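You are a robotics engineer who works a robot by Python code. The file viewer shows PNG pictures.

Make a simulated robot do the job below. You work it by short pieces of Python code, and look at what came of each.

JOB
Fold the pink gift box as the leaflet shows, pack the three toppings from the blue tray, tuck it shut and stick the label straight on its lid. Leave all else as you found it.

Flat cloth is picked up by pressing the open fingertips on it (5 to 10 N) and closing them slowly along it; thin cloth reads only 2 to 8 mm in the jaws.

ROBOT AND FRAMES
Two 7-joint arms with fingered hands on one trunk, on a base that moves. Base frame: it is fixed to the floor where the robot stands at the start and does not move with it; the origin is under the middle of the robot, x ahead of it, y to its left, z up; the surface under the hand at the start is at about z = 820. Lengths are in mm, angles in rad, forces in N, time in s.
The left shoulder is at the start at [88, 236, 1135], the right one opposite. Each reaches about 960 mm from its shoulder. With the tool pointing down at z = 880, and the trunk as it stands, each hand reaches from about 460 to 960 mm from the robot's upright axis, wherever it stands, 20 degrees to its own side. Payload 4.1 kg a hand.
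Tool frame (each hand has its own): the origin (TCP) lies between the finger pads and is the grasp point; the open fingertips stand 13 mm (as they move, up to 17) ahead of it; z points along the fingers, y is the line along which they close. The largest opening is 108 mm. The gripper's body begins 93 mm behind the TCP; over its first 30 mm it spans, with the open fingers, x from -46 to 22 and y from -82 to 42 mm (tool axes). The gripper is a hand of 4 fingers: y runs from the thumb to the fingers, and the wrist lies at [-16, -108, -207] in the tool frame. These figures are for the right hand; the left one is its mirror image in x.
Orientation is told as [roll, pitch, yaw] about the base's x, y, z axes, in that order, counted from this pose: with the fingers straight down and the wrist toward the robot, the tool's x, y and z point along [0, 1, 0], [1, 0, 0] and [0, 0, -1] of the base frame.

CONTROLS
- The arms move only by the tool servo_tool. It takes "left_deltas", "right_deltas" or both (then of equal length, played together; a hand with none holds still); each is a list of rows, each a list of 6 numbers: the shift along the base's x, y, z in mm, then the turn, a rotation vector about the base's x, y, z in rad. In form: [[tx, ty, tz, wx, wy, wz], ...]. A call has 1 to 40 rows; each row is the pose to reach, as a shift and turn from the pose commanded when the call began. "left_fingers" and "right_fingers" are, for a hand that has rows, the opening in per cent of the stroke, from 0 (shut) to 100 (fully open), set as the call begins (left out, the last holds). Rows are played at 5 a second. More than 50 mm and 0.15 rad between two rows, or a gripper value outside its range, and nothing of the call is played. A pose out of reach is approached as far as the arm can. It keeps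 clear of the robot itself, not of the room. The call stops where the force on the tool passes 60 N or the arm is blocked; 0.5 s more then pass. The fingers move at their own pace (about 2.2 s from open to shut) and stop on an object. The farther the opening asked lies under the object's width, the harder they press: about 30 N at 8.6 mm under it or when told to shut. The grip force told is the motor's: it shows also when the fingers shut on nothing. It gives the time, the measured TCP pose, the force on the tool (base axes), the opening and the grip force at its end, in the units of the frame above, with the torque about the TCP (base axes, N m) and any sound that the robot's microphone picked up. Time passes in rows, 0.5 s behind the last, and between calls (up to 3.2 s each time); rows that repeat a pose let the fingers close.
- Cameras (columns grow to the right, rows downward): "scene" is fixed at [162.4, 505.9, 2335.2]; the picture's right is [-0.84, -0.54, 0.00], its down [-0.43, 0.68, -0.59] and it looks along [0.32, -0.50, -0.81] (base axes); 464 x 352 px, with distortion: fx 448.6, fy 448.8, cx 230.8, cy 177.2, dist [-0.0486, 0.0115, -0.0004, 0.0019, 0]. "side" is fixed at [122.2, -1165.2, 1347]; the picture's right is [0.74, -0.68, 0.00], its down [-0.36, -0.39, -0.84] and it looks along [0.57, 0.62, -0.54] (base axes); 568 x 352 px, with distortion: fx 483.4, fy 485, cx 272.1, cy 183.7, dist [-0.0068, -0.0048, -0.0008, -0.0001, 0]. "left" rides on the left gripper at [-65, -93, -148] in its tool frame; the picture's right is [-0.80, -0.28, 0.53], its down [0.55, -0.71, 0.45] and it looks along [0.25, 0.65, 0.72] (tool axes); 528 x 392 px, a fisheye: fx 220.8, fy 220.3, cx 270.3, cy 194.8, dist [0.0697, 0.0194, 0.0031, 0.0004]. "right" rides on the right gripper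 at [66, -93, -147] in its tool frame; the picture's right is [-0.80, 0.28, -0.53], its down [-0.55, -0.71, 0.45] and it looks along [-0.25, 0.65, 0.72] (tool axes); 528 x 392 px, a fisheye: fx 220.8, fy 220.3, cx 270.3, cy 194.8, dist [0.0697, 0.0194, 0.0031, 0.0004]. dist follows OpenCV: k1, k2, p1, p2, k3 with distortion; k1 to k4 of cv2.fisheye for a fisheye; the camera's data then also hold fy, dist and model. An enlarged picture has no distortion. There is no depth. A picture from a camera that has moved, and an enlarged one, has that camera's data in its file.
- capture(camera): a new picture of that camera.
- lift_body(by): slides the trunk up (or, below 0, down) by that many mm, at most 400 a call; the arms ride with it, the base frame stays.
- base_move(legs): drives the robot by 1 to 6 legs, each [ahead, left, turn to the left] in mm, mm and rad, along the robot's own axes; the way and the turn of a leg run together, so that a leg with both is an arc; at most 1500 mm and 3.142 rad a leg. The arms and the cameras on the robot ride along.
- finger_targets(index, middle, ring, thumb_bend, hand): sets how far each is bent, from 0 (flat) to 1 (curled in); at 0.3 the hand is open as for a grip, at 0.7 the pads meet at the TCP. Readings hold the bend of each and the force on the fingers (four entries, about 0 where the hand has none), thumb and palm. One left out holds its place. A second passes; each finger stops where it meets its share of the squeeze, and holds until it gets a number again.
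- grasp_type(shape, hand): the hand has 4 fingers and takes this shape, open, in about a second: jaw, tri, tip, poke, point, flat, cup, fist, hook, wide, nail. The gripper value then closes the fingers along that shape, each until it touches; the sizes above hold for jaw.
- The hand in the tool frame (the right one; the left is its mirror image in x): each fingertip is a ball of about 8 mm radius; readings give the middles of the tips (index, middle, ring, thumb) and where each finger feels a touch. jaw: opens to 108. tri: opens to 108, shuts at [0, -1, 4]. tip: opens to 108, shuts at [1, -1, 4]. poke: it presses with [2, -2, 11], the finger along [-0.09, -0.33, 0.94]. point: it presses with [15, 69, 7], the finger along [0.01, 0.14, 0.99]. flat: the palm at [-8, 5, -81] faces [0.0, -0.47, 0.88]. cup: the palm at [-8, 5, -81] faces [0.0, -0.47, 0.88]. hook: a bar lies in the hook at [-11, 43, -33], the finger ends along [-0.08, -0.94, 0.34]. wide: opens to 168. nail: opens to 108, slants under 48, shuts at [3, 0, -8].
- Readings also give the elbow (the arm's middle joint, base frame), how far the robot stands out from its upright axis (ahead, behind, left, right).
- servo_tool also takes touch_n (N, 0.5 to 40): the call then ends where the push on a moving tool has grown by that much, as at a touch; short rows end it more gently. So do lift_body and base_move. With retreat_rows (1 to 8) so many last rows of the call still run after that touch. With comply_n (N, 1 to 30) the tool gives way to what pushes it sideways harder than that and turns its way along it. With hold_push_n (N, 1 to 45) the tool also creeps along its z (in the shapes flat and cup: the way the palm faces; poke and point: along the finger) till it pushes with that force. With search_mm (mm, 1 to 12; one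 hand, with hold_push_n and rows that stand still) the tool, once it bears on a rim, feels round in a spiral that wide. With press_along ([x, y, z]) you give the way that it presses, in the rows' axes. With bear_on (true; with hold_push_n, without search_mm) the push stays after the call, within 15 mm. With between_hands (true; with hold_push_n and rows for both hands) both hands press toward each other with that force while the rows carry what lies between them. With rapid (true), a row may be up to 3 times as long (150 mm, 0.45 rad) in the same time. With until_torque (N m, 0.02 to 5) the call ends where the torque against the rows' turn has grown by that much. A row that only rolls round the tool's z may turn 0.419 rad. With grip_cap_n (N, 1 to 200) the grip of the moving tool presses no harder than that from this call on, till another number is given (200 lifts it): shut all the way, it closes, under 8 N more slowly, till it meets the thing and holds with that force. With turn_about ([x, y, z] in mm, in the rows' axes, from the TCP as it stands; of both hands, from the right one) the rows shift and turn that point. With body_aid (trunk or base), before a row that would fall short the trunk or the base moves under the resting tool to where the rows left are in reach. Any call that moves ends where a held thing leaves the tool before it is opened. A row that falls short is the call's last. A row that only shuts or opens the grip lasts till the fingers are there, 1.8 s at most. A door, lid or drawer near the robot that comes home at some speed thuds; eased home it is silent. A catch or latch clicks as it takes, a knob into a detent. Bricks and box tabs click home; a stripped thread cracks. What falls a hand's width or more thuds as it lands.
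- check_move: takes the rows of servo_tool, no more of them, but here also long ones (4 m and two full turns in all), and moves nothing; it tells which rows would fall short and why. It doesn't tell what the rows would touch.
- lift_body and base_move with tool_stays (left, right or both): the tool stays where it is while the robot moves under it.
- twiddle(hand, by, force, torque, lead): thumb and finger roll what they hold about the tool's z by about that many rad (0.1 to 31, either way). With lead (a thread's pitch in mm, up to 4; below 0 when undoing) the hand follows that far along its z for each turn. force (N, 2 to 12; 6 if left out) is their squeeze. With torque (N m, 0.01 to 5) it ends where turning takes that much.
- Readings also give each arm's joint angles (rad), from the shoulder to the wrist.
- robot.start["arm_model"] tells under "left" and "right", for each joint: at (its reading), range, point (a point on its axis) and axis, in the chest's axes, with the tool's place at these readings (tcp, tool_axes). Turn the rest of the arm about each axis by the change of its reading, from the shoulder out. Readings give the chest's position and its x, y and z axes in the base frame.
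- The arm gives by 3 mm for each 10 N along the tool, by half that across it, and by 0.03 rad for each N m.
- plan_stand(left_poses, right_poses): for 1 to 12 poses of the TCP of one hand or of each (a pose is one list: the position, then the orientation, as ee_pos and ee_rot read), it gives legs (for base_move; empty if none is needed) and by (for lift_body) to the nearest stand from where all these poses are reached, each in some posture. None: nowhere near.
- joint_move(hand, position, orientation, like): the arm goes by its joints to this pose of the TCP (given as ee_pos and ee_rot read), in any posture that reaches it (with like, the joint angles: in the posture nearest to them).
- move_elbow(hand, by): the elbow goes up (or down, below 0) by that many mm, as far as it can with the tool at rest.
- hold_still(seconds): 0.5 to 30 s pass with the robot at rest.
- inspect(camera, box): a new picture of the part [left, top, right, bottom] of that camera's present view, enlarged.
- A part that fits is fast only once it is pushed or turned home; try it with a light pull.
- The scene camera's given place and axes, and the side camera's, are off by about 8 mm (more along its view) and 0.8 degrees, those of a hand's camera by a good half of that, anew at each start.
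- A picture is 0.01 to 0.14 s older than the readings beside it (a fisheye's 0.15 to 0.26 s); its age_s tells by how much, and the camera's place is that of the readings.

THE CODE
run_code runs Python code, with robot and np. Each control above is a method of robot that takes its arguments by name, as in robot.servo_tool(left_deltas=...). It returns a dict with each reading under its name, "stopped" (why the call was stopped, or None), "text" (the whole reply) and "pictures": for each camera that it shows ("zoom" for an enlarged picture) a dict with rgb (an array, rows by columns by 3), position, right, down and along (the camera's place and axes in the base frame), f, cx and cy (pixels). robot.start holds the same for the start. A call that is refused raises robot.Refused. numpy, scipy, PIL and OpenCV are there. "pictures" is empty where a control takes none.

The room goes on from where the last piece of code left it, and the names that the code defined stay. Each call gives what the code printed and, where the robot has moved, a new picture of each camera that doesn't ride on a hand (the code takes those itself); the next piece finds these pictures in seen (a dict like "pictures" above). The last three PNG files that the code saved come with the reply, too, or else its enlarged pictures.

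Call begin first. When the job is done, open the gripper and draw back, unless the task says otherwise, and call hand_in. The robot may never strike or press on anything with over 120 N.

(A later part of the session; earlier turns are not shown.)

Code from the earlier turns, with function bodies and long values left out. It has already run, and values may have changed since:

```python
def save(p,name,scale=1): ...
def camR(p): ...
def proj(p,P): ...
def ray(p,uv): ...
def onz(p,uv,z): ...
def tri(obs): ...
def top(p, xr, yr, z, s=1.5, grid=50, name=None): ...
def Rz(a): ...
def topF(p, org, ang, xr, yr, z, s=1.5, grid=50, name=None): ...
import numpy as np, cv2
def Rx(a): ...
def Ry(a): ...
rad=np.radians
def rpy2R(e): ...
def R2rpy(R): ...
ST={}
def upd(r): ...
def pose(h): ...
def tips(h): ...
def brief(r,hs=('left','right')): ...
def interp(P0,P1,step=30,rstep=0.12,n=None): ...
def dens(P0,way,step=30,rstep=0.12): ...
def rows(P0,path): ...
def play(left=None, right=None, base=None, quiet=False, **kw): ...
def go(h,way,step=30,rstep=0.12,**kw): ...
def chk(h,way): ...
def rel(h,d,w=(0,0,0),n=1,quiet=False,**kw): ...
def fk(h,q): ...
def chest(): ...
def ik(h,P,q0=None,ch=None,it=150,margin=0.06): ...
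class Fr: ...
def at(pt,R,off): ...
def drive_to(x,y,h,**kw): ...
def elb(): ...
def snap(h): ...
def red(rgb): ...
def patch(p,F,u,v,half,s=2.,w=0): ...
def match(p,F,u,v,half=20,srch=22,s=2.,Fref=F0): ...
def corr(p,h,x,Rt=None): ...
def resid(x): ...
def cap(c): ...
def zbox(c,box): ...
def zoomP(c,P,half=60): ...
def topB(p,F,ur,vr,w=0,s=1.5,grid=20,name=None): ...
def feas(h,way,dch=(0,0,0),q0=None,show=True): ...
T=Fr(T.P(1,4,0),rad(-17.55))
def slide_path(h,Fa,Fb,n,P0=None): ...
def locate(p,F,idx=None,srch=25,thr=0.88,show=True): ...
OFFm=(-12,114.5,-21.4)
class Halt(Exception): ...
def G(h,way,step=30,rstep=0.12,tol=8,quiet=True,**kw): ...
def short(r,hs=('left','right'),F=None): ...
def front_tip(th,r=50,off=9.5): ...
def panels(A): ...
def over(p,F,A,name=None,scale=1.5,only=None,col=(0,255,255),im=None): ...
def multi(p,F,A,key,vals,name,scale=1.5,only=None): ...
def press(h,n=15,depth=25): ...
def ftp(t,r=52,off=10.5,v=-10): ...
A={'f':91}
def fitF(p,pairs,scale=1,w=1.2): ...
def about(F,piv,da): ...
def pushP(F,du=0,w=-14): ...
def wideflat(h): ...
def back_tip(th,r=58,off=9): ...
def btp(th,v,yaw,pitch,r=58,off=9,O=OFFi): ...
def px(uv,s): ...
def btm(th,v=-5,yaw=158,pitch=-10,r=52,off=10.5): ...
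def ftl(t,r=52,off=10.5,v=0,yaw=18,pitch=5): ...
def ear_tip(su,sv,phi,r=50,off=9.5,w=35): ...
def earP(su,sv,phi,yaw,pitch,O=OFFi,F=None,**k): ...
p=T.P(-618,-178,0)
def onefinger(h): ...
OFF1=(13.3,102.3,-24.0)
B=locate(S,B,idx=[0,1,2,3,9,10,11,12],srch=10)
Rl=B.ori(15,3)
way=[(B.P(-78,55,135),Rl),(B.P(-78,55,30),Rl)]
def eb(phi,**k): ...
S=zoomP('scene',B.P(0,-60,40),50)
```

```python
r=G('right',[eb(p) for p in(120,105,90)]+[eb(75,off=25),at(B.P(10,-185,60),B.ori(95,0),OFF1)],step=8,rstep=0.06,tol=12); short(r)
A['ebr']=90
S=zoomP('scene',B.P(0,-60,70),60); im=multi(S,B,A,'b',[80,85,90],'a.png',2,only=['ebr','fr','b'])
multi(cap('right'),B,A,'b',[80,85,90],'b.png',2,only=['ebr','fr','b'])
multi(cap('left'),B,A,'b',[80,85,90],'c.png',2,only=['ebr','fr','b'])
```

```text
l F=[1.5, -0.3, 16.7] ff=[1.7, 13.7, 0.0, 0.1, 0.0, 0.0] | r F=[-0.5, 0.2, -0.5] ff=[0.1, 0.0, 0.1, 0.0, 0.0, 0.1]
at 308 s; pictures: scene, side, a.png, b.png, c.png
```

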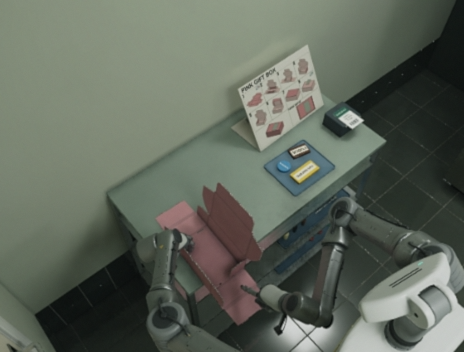

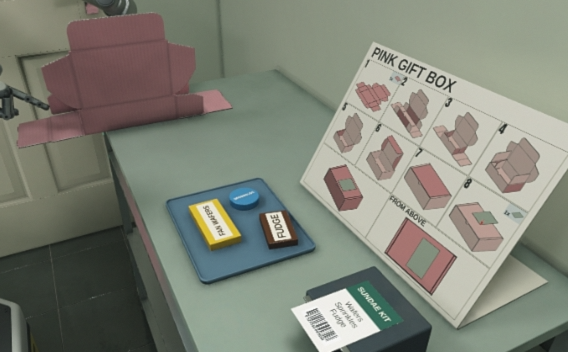

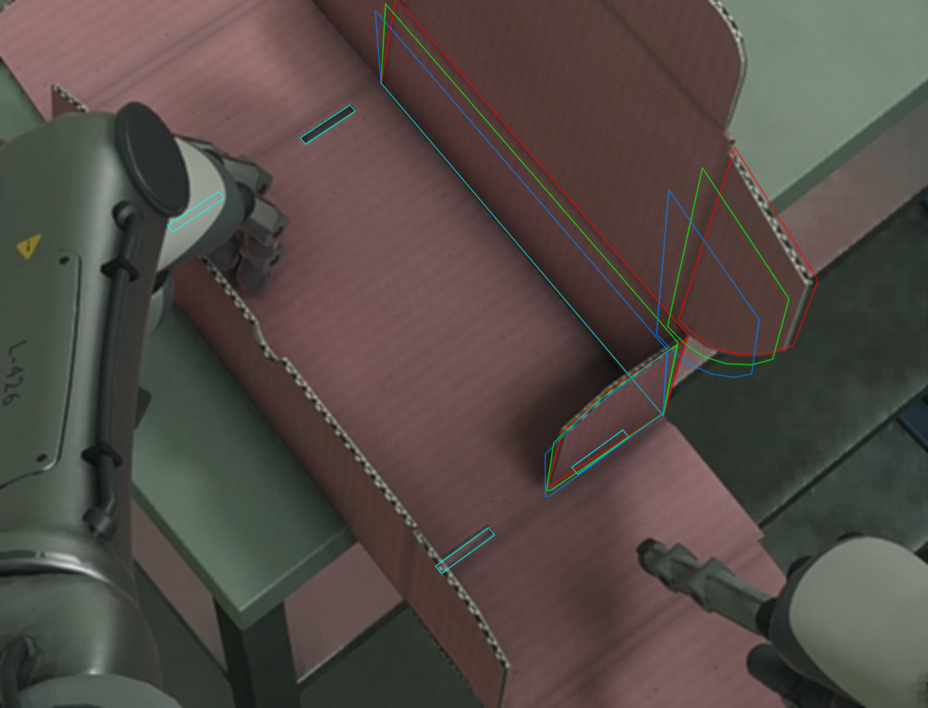

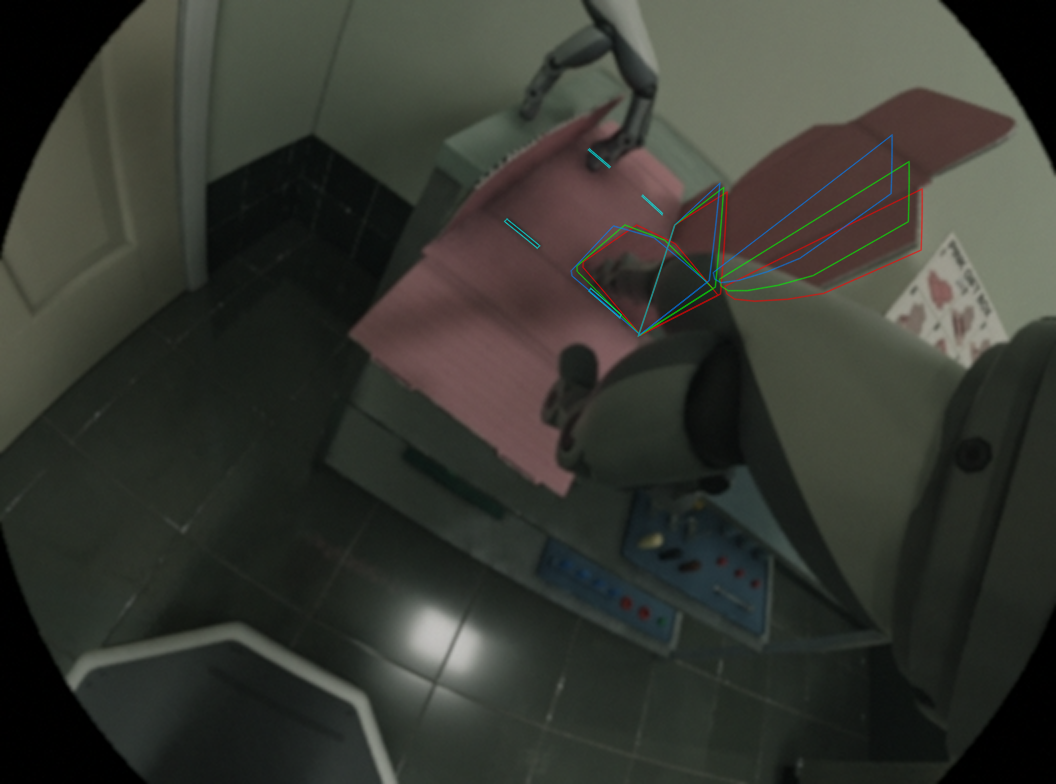

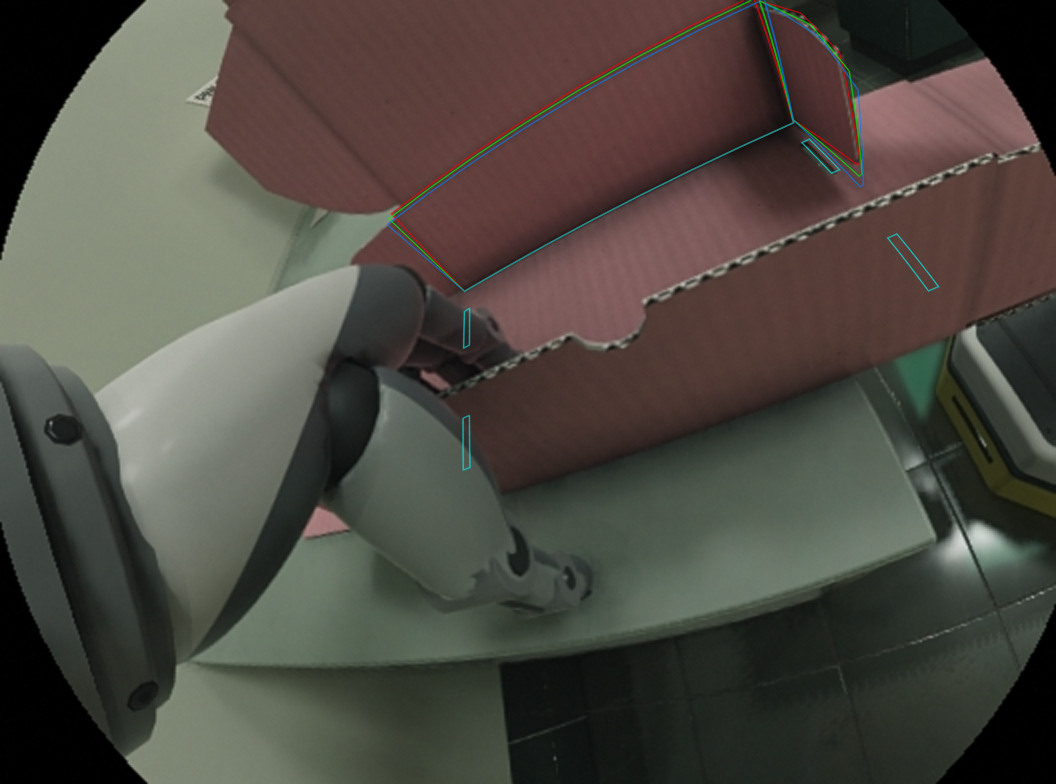

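```python
print(ST['right_fingertips'])
OFF1=(13,104,-25)
def ef(phi,**k):
    yaw=np.interp(phi,[0,60,134],[96,104,110]); k.setdefault('r',np.interp(phi,[0,45,134],[55,50,48])); return earP(-1,-1,phi,yaw,0,OFF1,w=36,**k)
way=[at(B.P(0,-212,50),B.ori(96,0),OFF1),at(B.P(-98,-212,40),B.ori(96,0),OFF1),ef(0,off=22)]
feas('right',way); chk('right',way)
G('right',way,step=18,tol=12); print(B.inv(tips('right')).round(1))
for seg in([0,15,30],[45,60],[75,90],[105,120,131]):
    r=G('right',[ef(p) for p in seg],step=6,rstep=0.06,tol=12); short(r); print(seg[-1],r.get('right_touch'),B.inv(tips('right'))[0].round(1),np.round(ear_tip(-1,-1,seg[-1]),1))
A['f']=88
S=zoomP('scene',B.P(0,-60,40),50); multi(S,B,A,'efr',[120,130,140],'a.png',2)
```

```text
[[11.8, 102.4, -23.8], [-9.8, -7.5, -61.4], [-27.5, -9.5, -67.3], [10.2, 34.0, -28.6]]
  r [-251.0, -153.0, 25.0] err 0 elbow [-234.0, -489.0, 259.0] wrist [-358.0, -175.0, 232.0] q [0.9, 0.37, -1.87, 2.19, 0.11, -1.79, 2.08]
  r [-247.0, -55.0, 15.0] err 0 elbow [-238.0, -395.0, 245.0] wrist [-354.0, -77.0, 222.0] q [0.92, 0.13, -1.81, 1.95, 0.21, -1.78, 2.06]
  r [-203.0, -58.0, 11.0] err 0 elbow [-226.0, -407.0, 259.0] wrist [-310.0, -81.0, 218.0] q [0.95, 0.17, -1.77, 1.89, 0.24, -1.68, 2.01]
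right check: every row is in reach
right fingertips at the last pose, as now bent (base frame): [[497.0, 78.0, 856.0], [386.0, 83.0, 892.0], [379.0, 67.0, 899.0], [430.0, 94.0, 859.0]]
[[ -94.9 -170.3   35.8]
 [ -61.9 -277.4   73.2]
 [ -44.1 -277.5   79.1]
 [ -86.1 -238.2   40.5]]
l F=[1.9, -0.6, 15.3] ff=[5.4, 9.9, 0.1, 0.0, 0.1, 0.1] | r F=[-1.5, 0.2, 1.2] ff=[1.4, 0.0, 0.1, 0.1, 0.0, 0.1] 
30 [[5.5, 101.7, -23.4], None, None, None] [ -55.8 -164.9   34.3] [ -57.7 -161.1   35. ]
l F=[1.8, 3.1, 15.6] ff=[6.8, 8.9, 0.0, 0.0, 0.0, 0.1] | r F=[-1.0, -0.5, 0.8] ff=[1.9, 0.0, 0.0, 0.0, 0.0, 0.0] 
60 [[9.9, 104.4, -17.2], None, None, None] [ -36.3 -153.7   29.8] [ -35.9 -146.2   35. ]
l F=[0.4, 1.5, 16.0] ff=[7.1, 9.7, 0.0, 0.1, 0.0, 0.1] | r F=[-0.1, -1.6, -0.6] ff=[0.9, 0.0, 0.1, 0.1, 0.0, 0.0] 
90 [[-2.2, 116.0, -31.9], None, None, None] [ -15.3 -119.7   41.7] [ -24.5 -122.5   35. ]
l F=[0.8, 0.8, 16.3] ff=[3.3, 12.6, 0.0, 0.1, 0.1, 0.0] | r F=[0.9, -0.8, 0.2] ff=[1.7, 0.1, 0.0, 0.0, 0.0, 0.1] 
131 [[27.2, 106.1, -20.1], None, None, None] [-37.3 -94.5  31.6] [-30.5 -87.4  35. ]
at 319 s; pictures: scene, side, a.png
```

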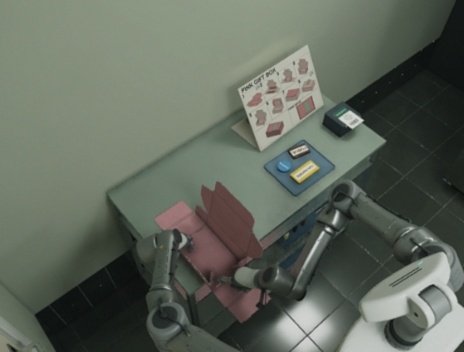

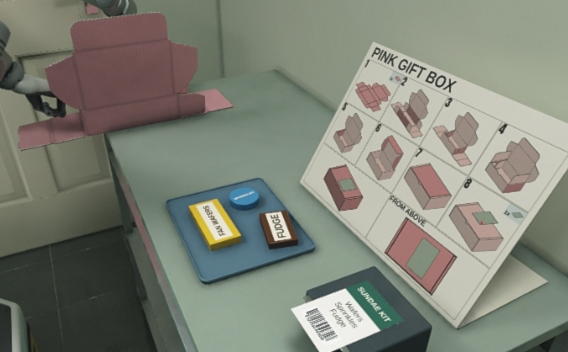

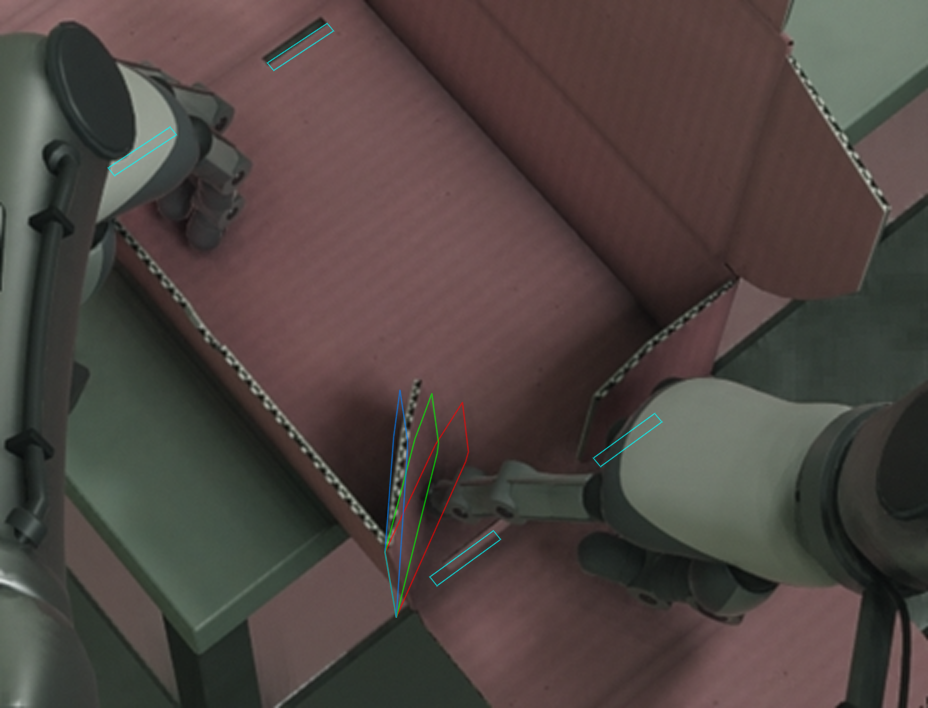

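```python
r=G('right',[ef(118),ef(100),at(B.P(-20,-150,40),B.ori(104,0),OFF1),at(B.P(10,-215,75),B.ori(104,0),OFF1)],step=8,rstep=0.06,tol=12); short(r)
A.update(efr=90,b=81,f=90)
S=zoomP('scene',B.P(0,-30,60),70); B=locate(S,B,idx=[0,1,2,3,9,10,11,12],srch=14)
over(S,B,A,'a.png',2); over(cap('right'),B,A,'b.png',2); over(cap('left'),B,A,'c.png',2)
```

```text
l F=[3.3, 2.0, 16.8] ff=[8.5, 7.6, 0.0, 0.0, 0.0, 0.0] | r F=[-0.8, 0.5, -0.5] ff=[0.0, 0.1, 0.1, 0.0, 0.0, 0.0] 
n 2 med res 0.5 T: [  64.9 -145.8    0. ] ang -90.81
at 324 s; pictures: scene, side, a.png, b.png, c.png
```

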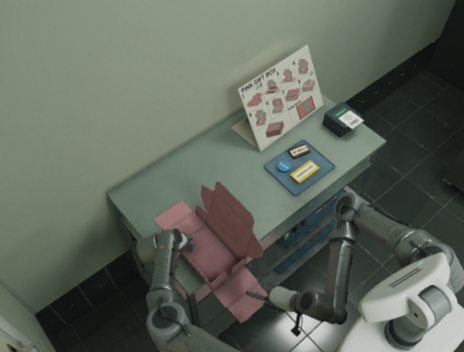

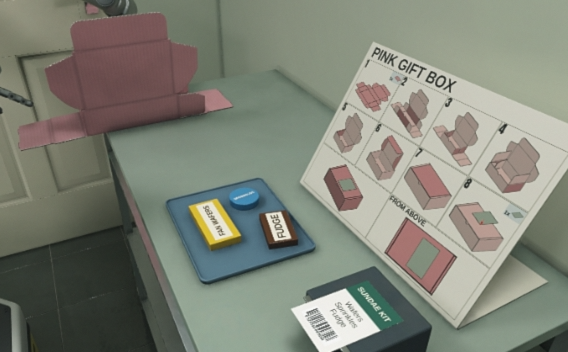

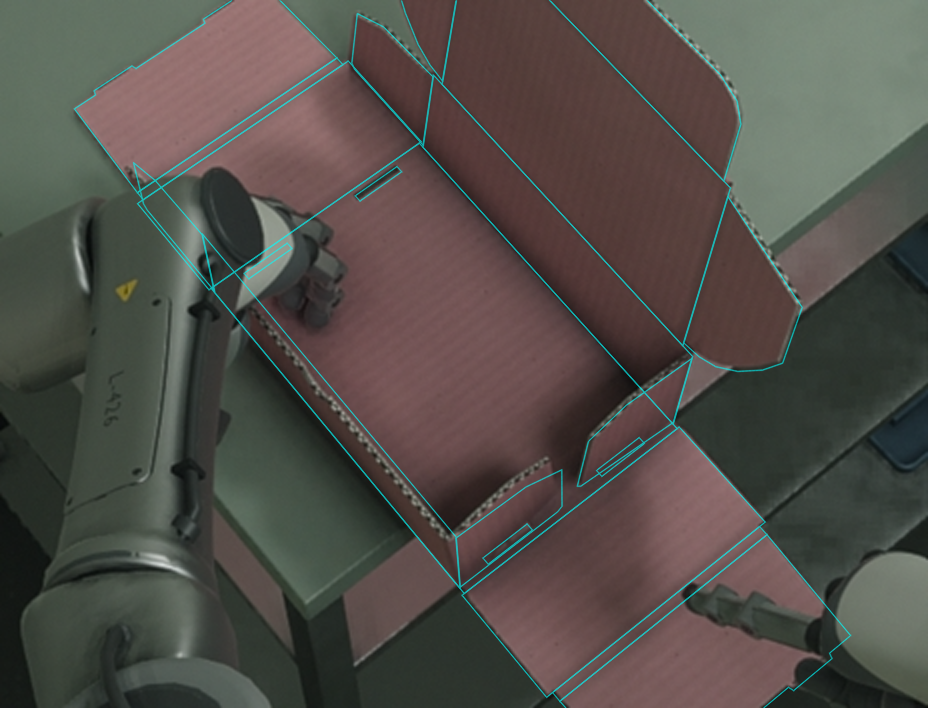

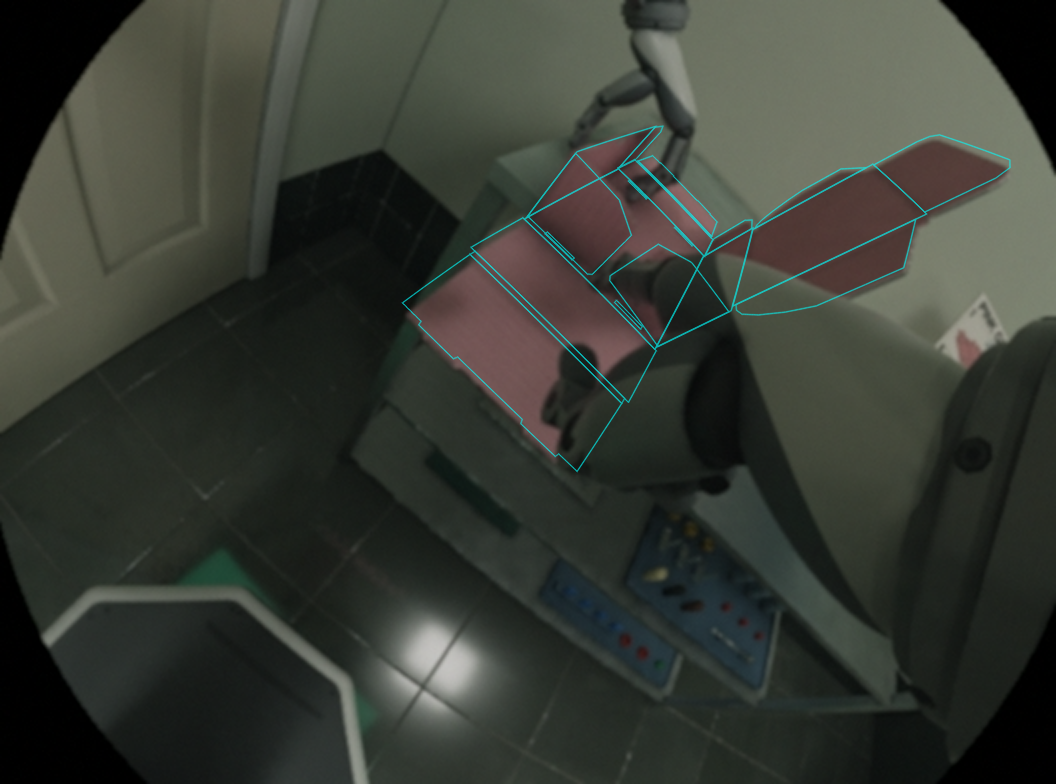

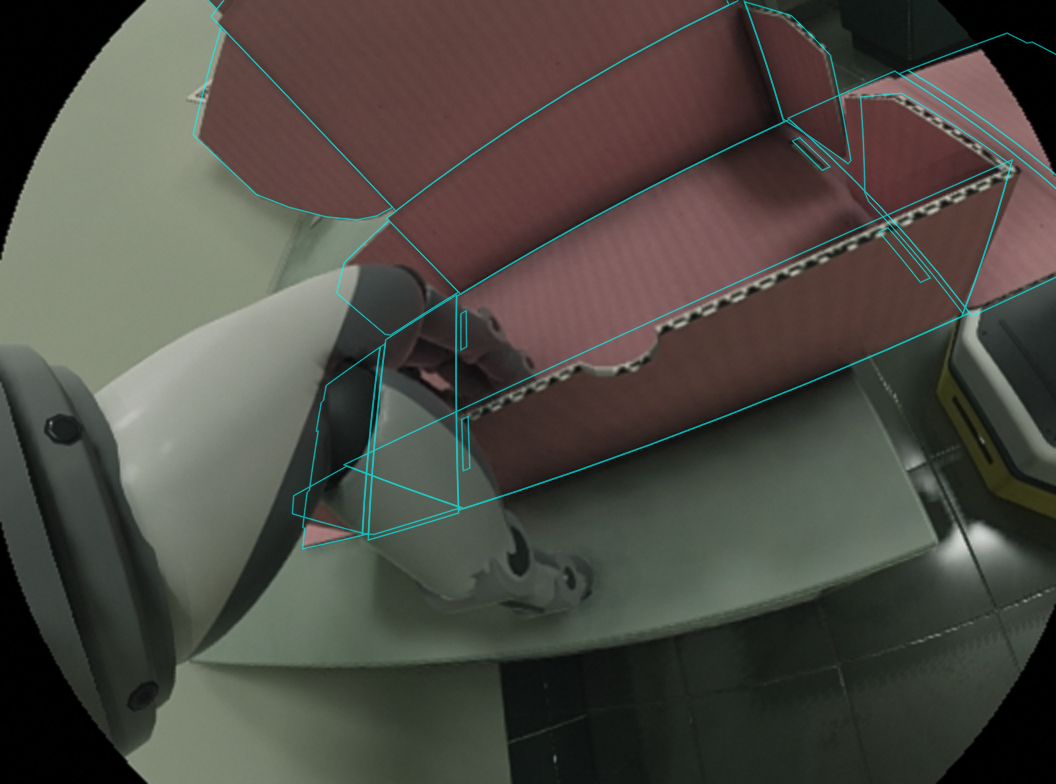

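```python
A.update(efr=96,f=87)
way=[at(B.P(110,-215,60),B.ori(125,0),OFF1),at(B.P(125,-110,50),B.ori(145,-5),OFF1),at(B.P(104,-88,50),B.ori(148,-5),OFF1)]
feas('right',way); G('right',way,step=20,tol=12); print(B.inv(tips('right'))[0].round(1))
r=go('right',at(B.P(82,-88,50),B.ori(148,-5),OFF1),step=2.5,touch_n=2.5,quiet=True); short(r); print(B.inv(tips('right'))[0].round(1))
S=zoomP('scene',B.P(0,-60,70),60); multi(S,B,A,'b',[85,90,95],'a.png',2,only=['ebr','fr'])
G('right',at(B.P(112,-100,50),B.ori(148,-5),OFF1),step=8,tol=12)
S=zoomP('scene',B.P(0,-60,70),60); multi(S,B,A,'b',[80,85,90],'b.png',2,only=['ebr','fr'])
```

```text
r [-230.0, -322.0, 35.0] err 0 elbow [-274.0, -691.0, 400.0] wrist [-311.0, -396.0, 242.0] q [1.02, 1.02, -2.1, 2.33, -0.25, -0.99, 1.74]
  r [-96.0, -359.0, 16.0] err 0 elbow [-278.0, -702.0, 424.0] wrist [-156.0, -471.0, 213.0] q [1.06, 1.08, -1.93, 1.83, -0.38, -0.19, 1.65]
  r [-69.0, -341.0, 16.0] err 0 elbow [-256.0, -681.0, 423.0] wrist [-123.0, -455.0, 213.0] q [1.1, 1.02, -1.94, 1.74, -0.34, -0.11, 1.63]
[104.7 -86.5  48.8]
l F=[-1.1, -2.0, 18.4] ff=[9.6, 8.1, 0.0, 0.0, 0.0, 0.0] | r F=[1.3, 0.5, -1.4] ff=[1.9, 0.1, 0.0, 0.0, 0.0, 0.1] 
[ 84.8 -91.2  46.2]
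at 331 s; pictures: scene, side, a.png, b.png
```

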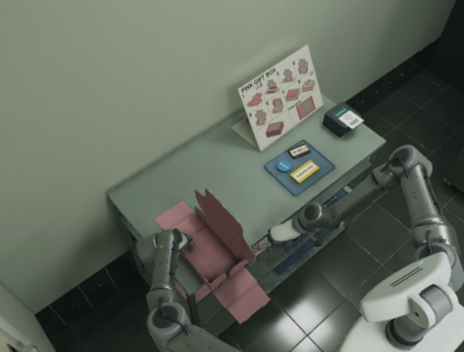

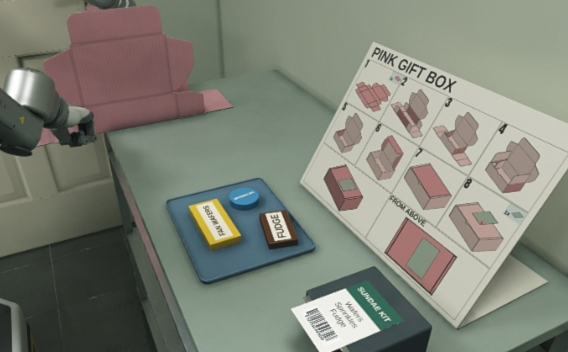

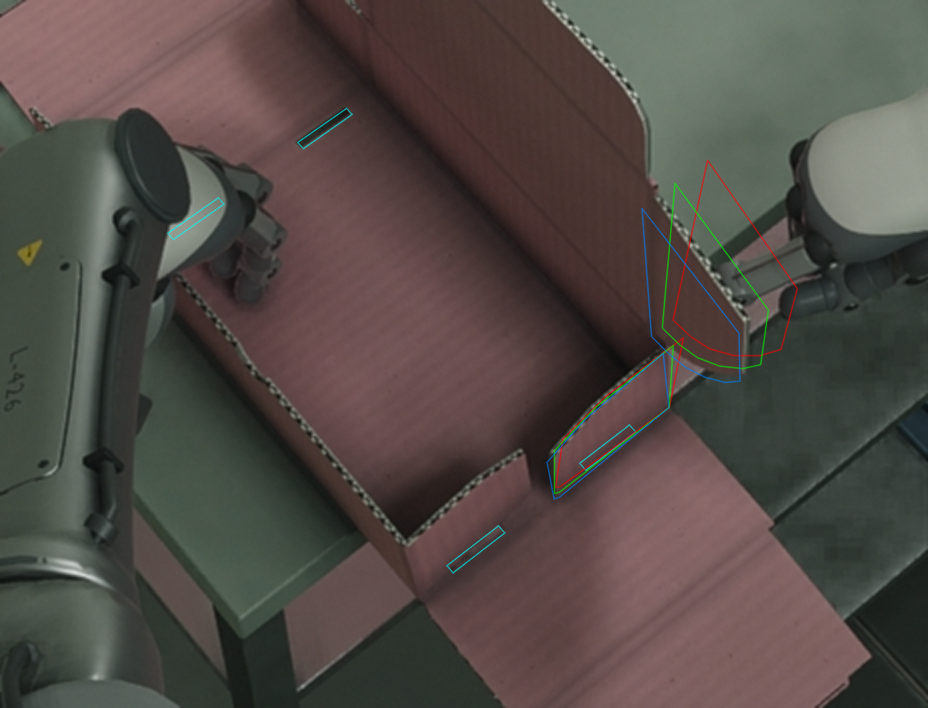

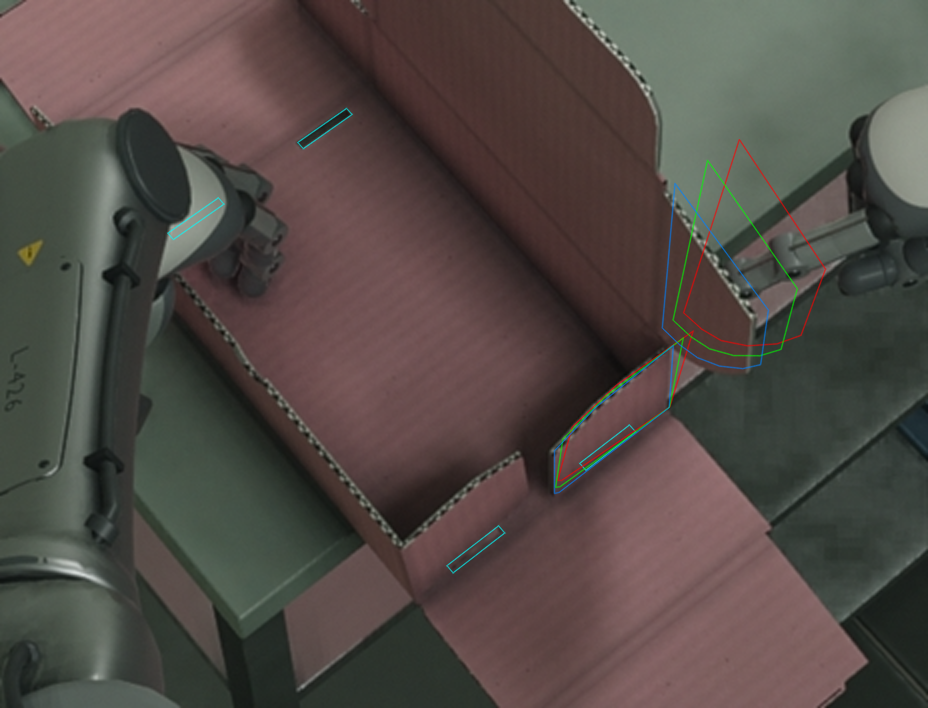

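```python
S=zoomP('scene',B.P(0,-30,60),85); B=locate(S,B,idx=[0,1,2,3,9,10,11,12],srch=10); A['b']=91
way=[at(B.P(120,-205,90),B.ori(125,-5),OFF1),at(B.P(45,-210,150),B.ori(95,-12),OFF1),at(B.P(45,-142,158),B.ori(84,-12),OFF1)]
feas('right',way); G('right',way,step=20,tol=12)
r=G('right',at(B.P(73,-142,158),B.ori(84,-12),OFF1),step=4,tol=12); short(r); print(B.inv(tips('right'))[0].round(1),r.get('right_touch'))
G('right',[at(B.P(45,-150,158),B.ori(86,-12),OFF1),at(B.P(40,-215,150),B.ori(100,-15),OFF1)],step=15,tol=12)
S=zoomP('scene',B.P(0,-60,70),60); multi(S,B,A,'b',[84,87,90],'a.png',2,only=['ebr','fr'])
def side_tip(th,rho=118,off=9.5,sv=-1):
    t=rad(th); return sv*(116.5+rho*np.cos(t)+off*np.sin(t)), 1+rho*np.sin(t)-off*np.cos(t)
def sP(th,u,yaw,pitch,**k): v,w=side_tip(th,**k); return at(B.P(u,v,w),B.ori(yaw,pitch),OFF1)
w1=[at(B.P(115,-250,40),B.ori(135,-25),OFF1),at(B.P(115,-250,-40),B.ori(135,-28),OFF1),at(B.P(20,-240,-40),B.ori(135,-28),OFF1),sP(0,20,135,-28,rho=123),sP(30,15,125,-25),sP(60,5,108,-18),sP(88,0,97,-12)]
feas('right',w1); chk('right',w1)
```

```text
n 4 med res 0.45 T: [  64.5 -143.9    0. ] ang -91.24
  r [-220.0, -327.0, 56.0] err 0 elbow [-294.0, -710.0, 402.0] wrist [-316.0, -410.0, 253.0] q [0.97, 1.08, -2.05, 2.34, -0.35, -0.97, 1.74]
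  r [-242.0, -204.0, 104.0] err 1 elbow [-320.0, -547.0, 197.0] wrist [-389.0, -230.0, 284.0] q [0.6, 0.47, -1.65, 2.37, -0.34, -1.95, 1.63]
  r [-176.0, -187.0, 112.0] err 0 elbow [-360.0, -488.0, 154.0] wrist [-326.0, -184.0, 292.0] q [0.46, 0.29, -1.32, 2.17, -0.38, -1.95, 1.42]
l F=[2.5, -1.4, 16.4] ff=[2.3, 13.4, 0.1, 0.0, 0.0, 0.1] | r F=[-0.0, 0.1, 0.1] ff=[0.0, 0.1, 0.0, 0.0, 0.0, 0.2] 
[  73.1 -143.   156.8] None
  r [-239.0, -321.0, -27.0] err 1 elbow [-373.0, -723.0, 320.0] wrist [-362.0, -461.0, 116.0] q [0.6, 1.05, -1.83, 1.9, -1.26, -0.68, 2.21]
  r [-237.0, -318.0, -111.0] err 0 elbow [-373.0, -686.0, 267.0] wrist [-365.0, -463.0, 21.0] q [0.53, 0.89, -1.82, 1.58, -1.52, -0.72, 2.51]
  r [-225.0, -223.0, -111.0] err 0 elbow [-365.0, -633.0, 221.0] wrist [-353.0, -368.0, 21.0] q [0.51, 0.71, -1.76, 1.57, -1.3, -0.7, 2.24]
  r [-224.0, -223.0, -79.0] err 0 elbow [-364.0, -647.0, 233.0] wrist [-352.0, -368.0, 53.0] q [0.52, 0.76, -1.75, 1.68, -1.21, -0.71, 2.13]
  r [-222.0, -211.0, -15.0] err 0 elbow [-369.0, -646.0, 229.0] wrist [-367.0, -328.0, 127.0] q [0.5, 0.75, -1.72, 1.97, -0.84, -0.97, 1.75]
  r [-203.0, -184.0, 43.0] err 0 elbow [-350.0, -582.0, 196.0] wrist [-358.0, -247.0, 206.0] q [0.52, 0.56, -1.61, 2.14, -0.49, -1.45, 1.54]
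  r [-160.0, -164.0, 73.0] err 0 elbow [-320.0, -525.0, 190.0] wrist [-307.0, -195.0, 253.0] q [0.58, 0.41, -1.45, 2.11, -0.25, -1.68, 1.51]
right check: every row is in reach
right fingertips at the last pose, as now bent (base frame): [[501.0, -30.0, 937.0], [385.0, -29.0, 951.0], [377.0, -45.0, 957.0], [435.0, -18.0, 927.0]]
at 339 s; pictures: scene, side, a.png
```

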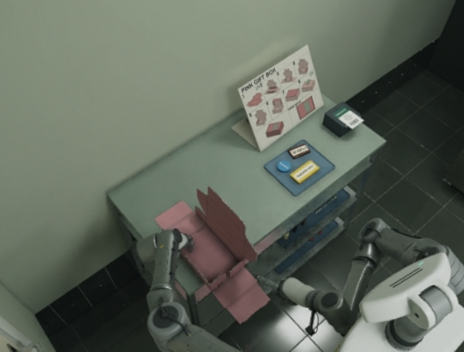

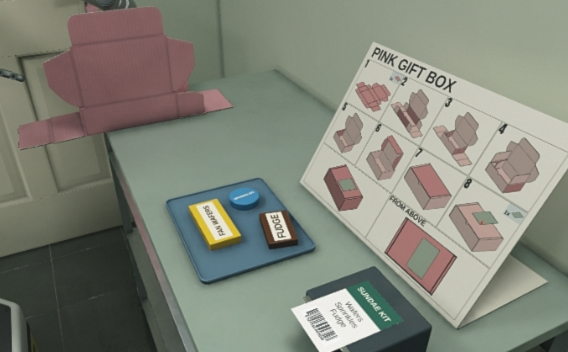

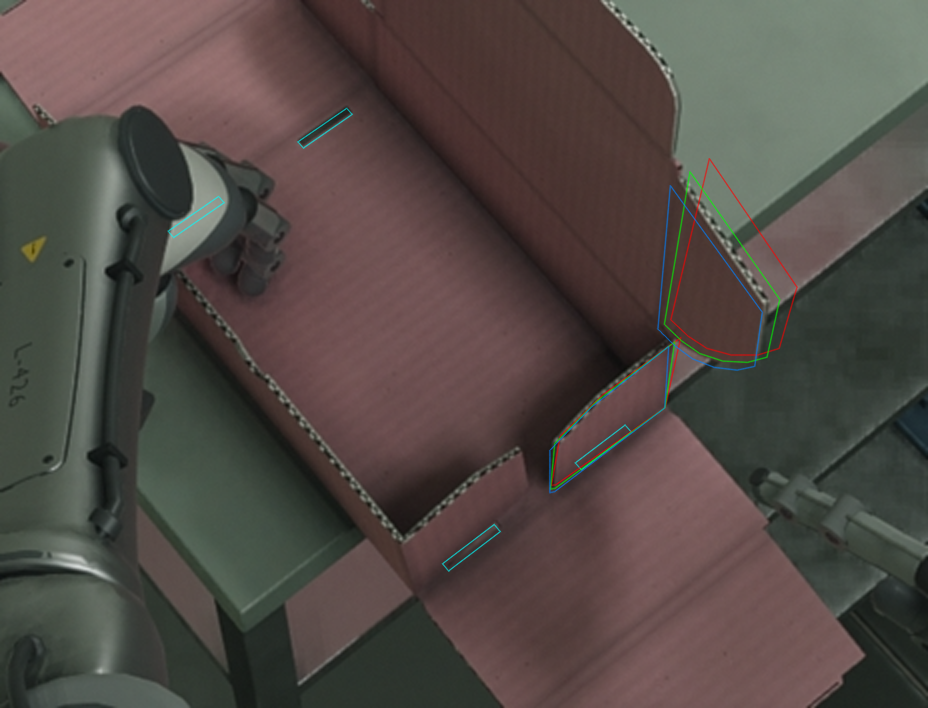

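```python
A['b']=89
r=rel('left',(0,0,0),n=5,hold_push_n=22,bear_on=True,quiet=True); short(r)
G('right',[at(B.P(115,-255,120),B.ori(125,-20),OFF1)]+w1[:3],step=22,tol=12); print(B.inv(tips('right'))[0].round(1))
for seg in([sP(0,20,135,-28,rho=123),sP(15,18,130,-27,rho=121)],[sP(30,15,125,-25),sP(45,10,116,-22)],[sP(60,5,108,-18),sP(72,2,102,-15)]):
    r=G('right',seg,step=8,rstep=0.06,tol=12); short(r); print(r.get('right_touch'),B.inv(tips('right'))[0].round(1))
A['sr']=72
over(zoomP('scene',B.P(0,-80,70),55),B,A,'a.png',2); over(cap('left'),B,A,'b.png',2)
```

```text
l F=[-0.4, -1.3, 22.5] ff=[9.6, 12.9, 0.1, 0.0, 0.0, 0.0] | r F=[-0.3, 0.3, -0.4] ff=[0.1, 0.0, 0.0, 0.0, 0.0, 0.0] 
[  22.8 -239.9  -45.3]
l F=[-1.2, -0.8, 23.0] ff=[10.3, 12.5, 0.0, 0.0, 0.0, 0.1] | r F=[1.3, -0.4, -0.8] ff=[1.0, 0.0, 0.0, 0.0, 0.1, 0.1] 
[[8.7, 111.6, -34.6], None, None, None] [  16.3 -235.3   28.5]
l F=[-0.4, -1.9, 22.5] ff=[7.5, 15.2, 0.0, 0.0, 0.0, 0.0] | r F=[-0.8, -0.7, -1.3] ff=[1.0, 0.1, 0.0, 0.0, 0.1, 0.0] 
[[8.0, 110.1, -22.7], None, None, None] [  12.8 -205.9   76.3]
l F=[-2.3, -3.7, 22.5] ff=[12.2, 10.2, 0.0, 0.0, 0.0, 0.0] | r F=[-0.9, -0.6, -2.1] ff=[1.0, 0.0, 0.0, 0.0, 0.0, 0.0] 
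[[9.2, 102.0, -13.0], None, None, None] [   3.5 -172.    99. ]
at 353 s; pictures: scene, side, a.png, b.png
```

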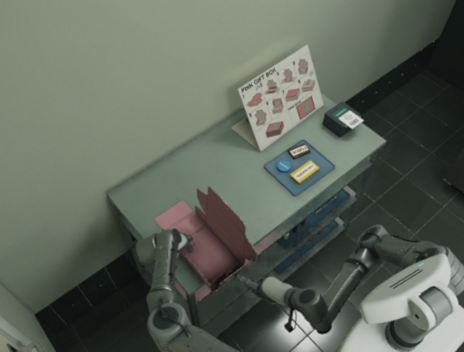

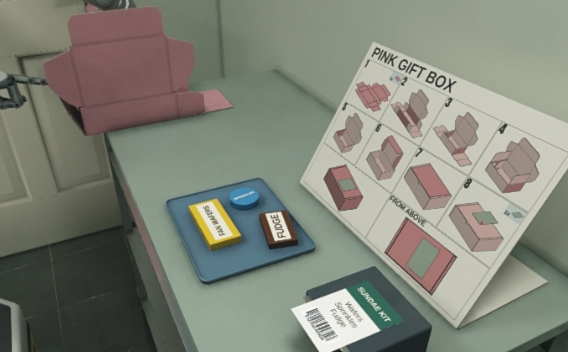

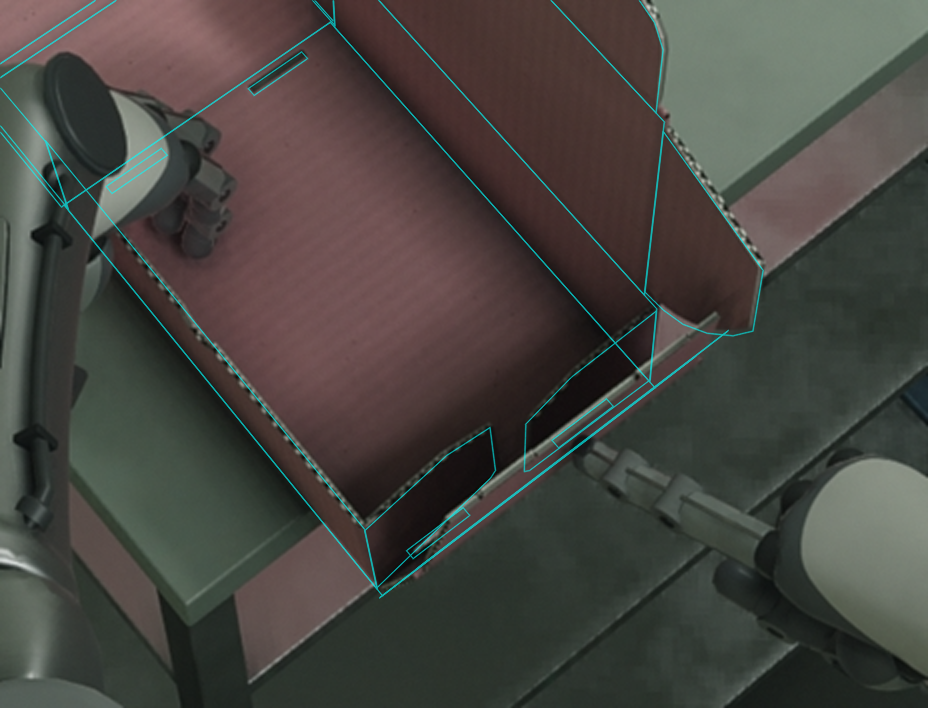

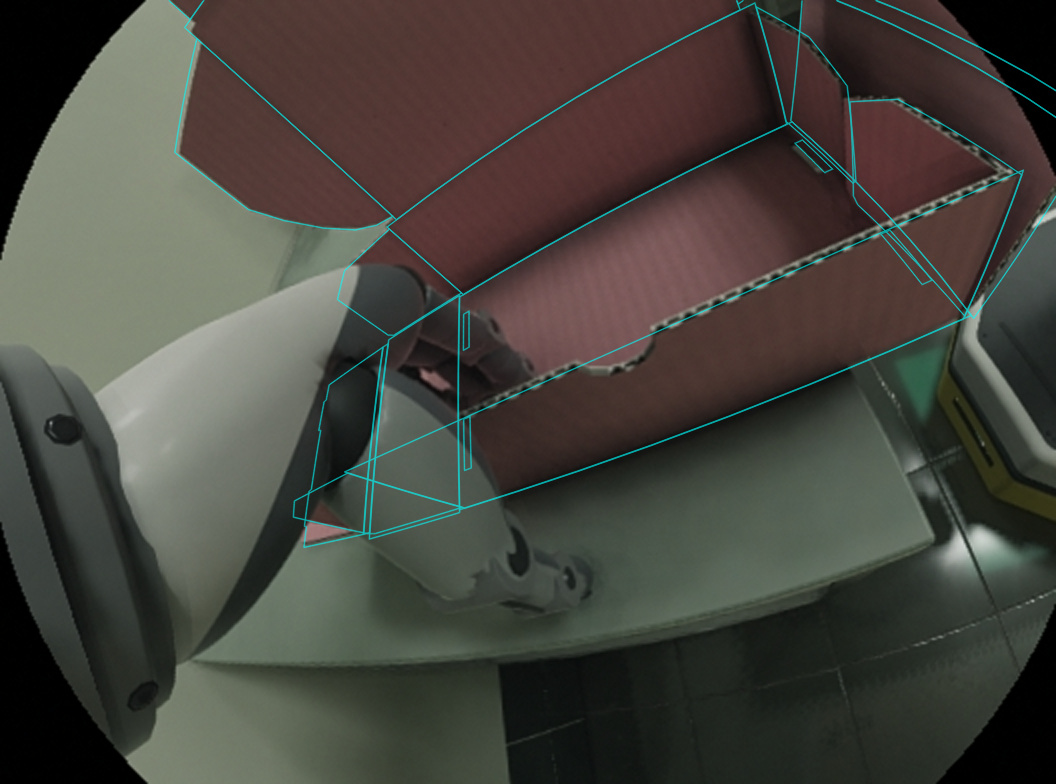

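```python
def roll_tip(chi,r=47,off=9.5,sv=-1):
    c=rad(chi); return sv*(115-r*np.sin(c)+off*np.cos(c)), 73+r*np.cos(c)+off*np.sin(c)
def rP(chi,u,yaw,pitch,**k): v,w=roll_tip(chi,**k); return at(B.P(u,v,w),B.ori(yaw,pitch),OFF1)
segs=[[sP(82,-5,98,-12),rP(0,-10,95,-10)],[rP(15,-12,93,-8),rP(30,-14,92,-5),rP(45,-15,92,-2)],[rP(60,-15,92,2),rP(75,-15,92,6),rP(90,-15,92,10)]]
feas('right',[s[-1] for s in segs]+[rP(115,-15,92,20)])
for seg in segs:
    r=G('right',seg,step=6,rstep=0.06,tol=12); short(r); print(r.get('right_touch'),B.inv(tips('right'))[0].round(1),ST['right_fingertips'][0])
A.update(sr=90,tr=45,ir=45)
over(zoomP('scene',B.P(0,-80,70),55),B,A,'a.png',2); over(cap('left'),B,A,'b.png',2); save(zoomP('side',B.P(50,-110,70),50),'c.png',1.5)
```

```text
r [-157.0, -151.0, 77.0] err 0 elbow [-315.0, -504.0, 187.0] wrist [-298.0, -176.0, 262.0] q [0.6, 0.36, -1.41, 2.09, -0.2, -1.74, 1.5]
  r [-127.0, -141.0, 84.0] err 0 elbow [-295.0, -480.0, 197.0] wrist [-242.0, -159.0, 288.0] q [0.65, 0.3, -1.28, 2.02, 0.02, -1.77, 1.46]
  r [-110.0, -142.0, 76.0] err 0 elbow [-281.0, -470.0, 206.0] wrist [-180.0, -159.0, 299.0] q [0.69, 0.28, -1.14, 1.93, 0.29, -1.77, 1.38]
  r [-110.0, -142.0, 74.0] err 0 elbow [-272.0, -458.0, 212.0] wrist [-140.0, -158.0, 305.0] q [0.71, 0.25, -1.05, 1.86, 0.48, -1.8, 1.32]
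l F=[-0.2, 0.3, 20.0] ff=[1.1, 18.8, 0.1, 0.1, 0.0, 0.0] | r F=[0.1, -0.3, -0.4] ff=[0.9, 0.0, 0.0, 0.0, 0.0, 0.1] 
[[2.9, 115.0, -29.4], None, None, None] [  -3.5 -123.   123.6] [6.8, 106.2, -29.9]
l F=[1.5, 0.1, 21.9] ff=[7.3, 15.5, 0.0, 0.0, 0.1, 0.0] | r F=[1.8, -1.2, 1.5] ff=[2.1, 0.0, 0.1, 0.0, 0.1, 0.1] 
[[19.4, 110.5, -23.9], None, None, None] [-22.6 -89.6 114.7] [21.1, 102.3, -25.0]
l F=[-1.2, -1.1, 22.7] ff=[6.1, 16.3, 0.1, 0.1, 0.0, 0.0] | r F=[-1.7, -0.5, 2.2] ff=[1.8, 0.0, 0.0, 0.0, 0.0, 0.0] 
[[4.6, 112.1, -29.9], None, None, None] [ -8.4 -58.6  94.1] [4.0, 110.6, -35.5]
at 360 s; pictures: scene, side, a.png, b.png, c.png
```

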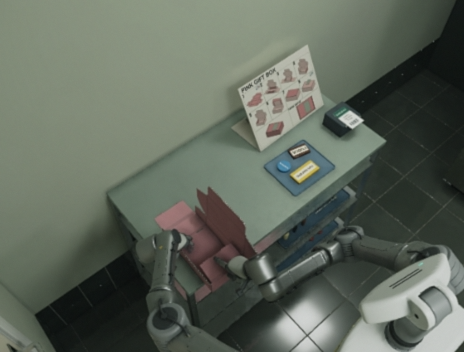

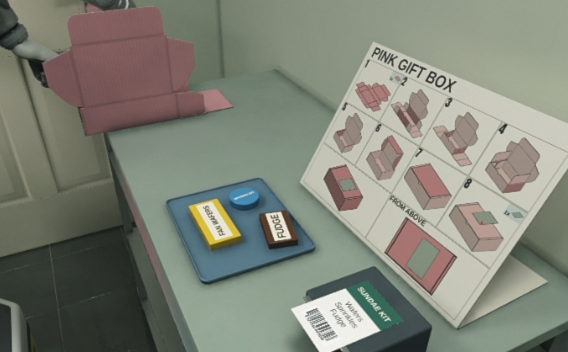

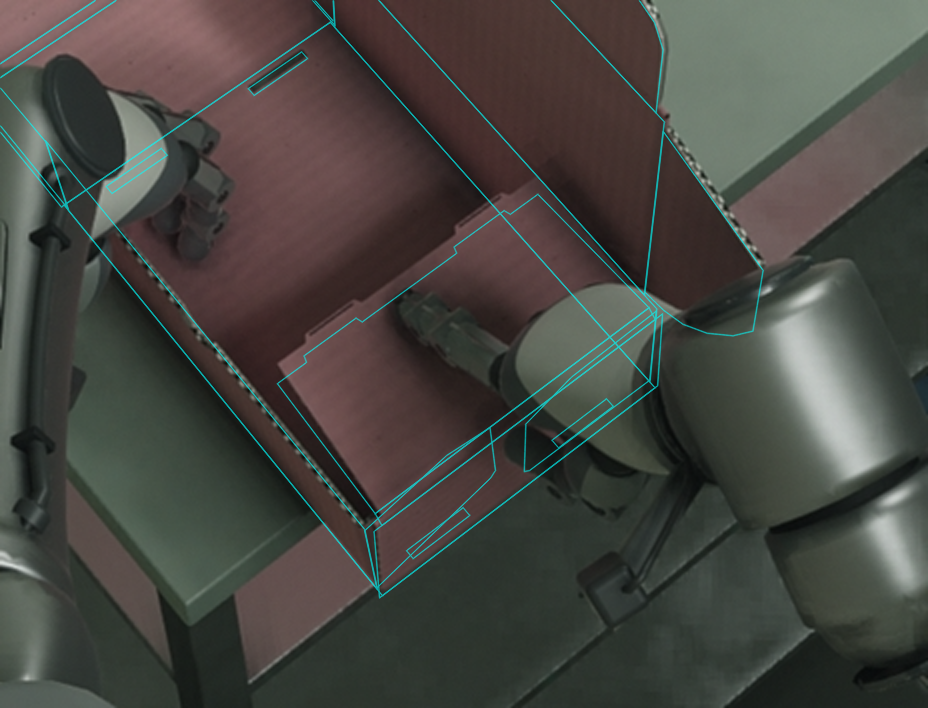

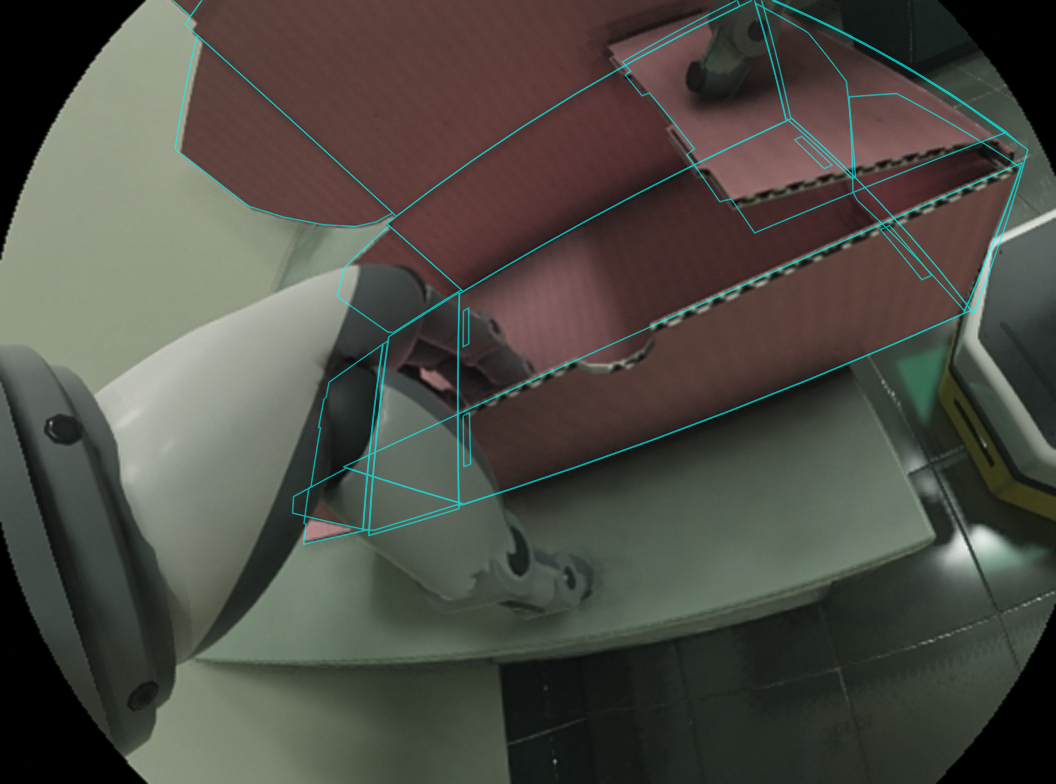

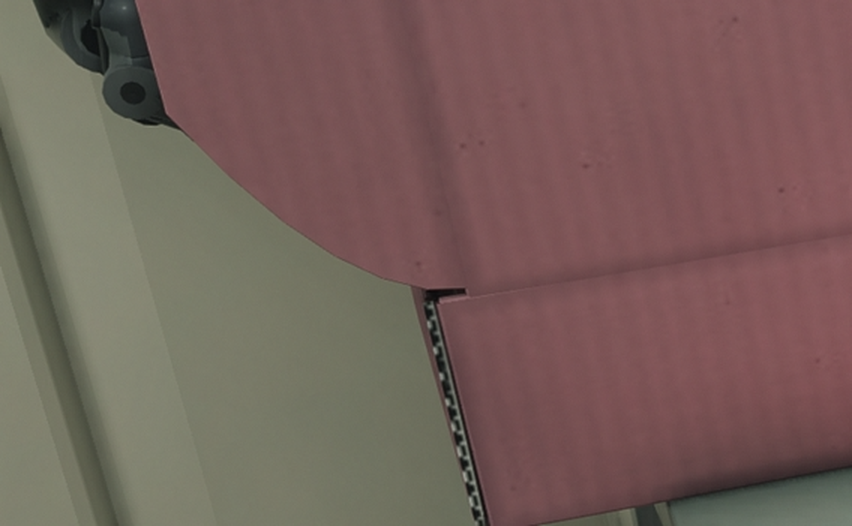

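```python
r=G('right',[rP(103,-15,92,16,r=44),rP(116,-15,92,22,r=42),rP(128,-15,92,26,r=42)],step=5,rstep=0.06,tol=12); short(r); print(r.get('right_touch'),B.inv(tips('right'))[0].round(1),ST['right_fingertips'][0])
A.update(sr=88,tr=58,ir=58); over(cap('left'),B,A,'a.png',2)
r=G('right',[rP(100,-15,92,20,r=42),at(B.P(-15,-90,120),B.ori(92,10),OFF1),at(B.P(-15,-105,175),B.ori(92,0),OFF1)],step=10,rstep=0.08,tol=12); short(r)
A.update(sr=60,tr=35,ir=35)
over(zoomP('scene',B.P(0,-80,70),55),B,A,'b.png',2); over(zoomP('side',B.P(50,-130,70),60),B,A,'c.png',1.5)
```

```text
l F=[-1.4, -0.8, 22.8] ff=[5.6, 17.6, 0.0, 0.0, 0.1, 0.1] | r F=[2.4, 4.2, 3.5] ff=[5.0, 0.1, 0.1, 0.0, 0.0, 0.1] 
[[17.3, 99.8, -18.4], None, None, None] [-15.8 -77.4  55.3] [17.2, 101.3, -24.2]
l F=[2.1, 1.2, 21.6] ff=[4.4, 17.0, 0.1, 0.1, 0.0, 0.0] | r F=[-0.6, 0.6, 0.9] ff=[0.0, 0.0, 0.0, 0.1, 0.0, 0.0]
at 364 s; pictures: scene, side, a.png, b.png, c.png
```

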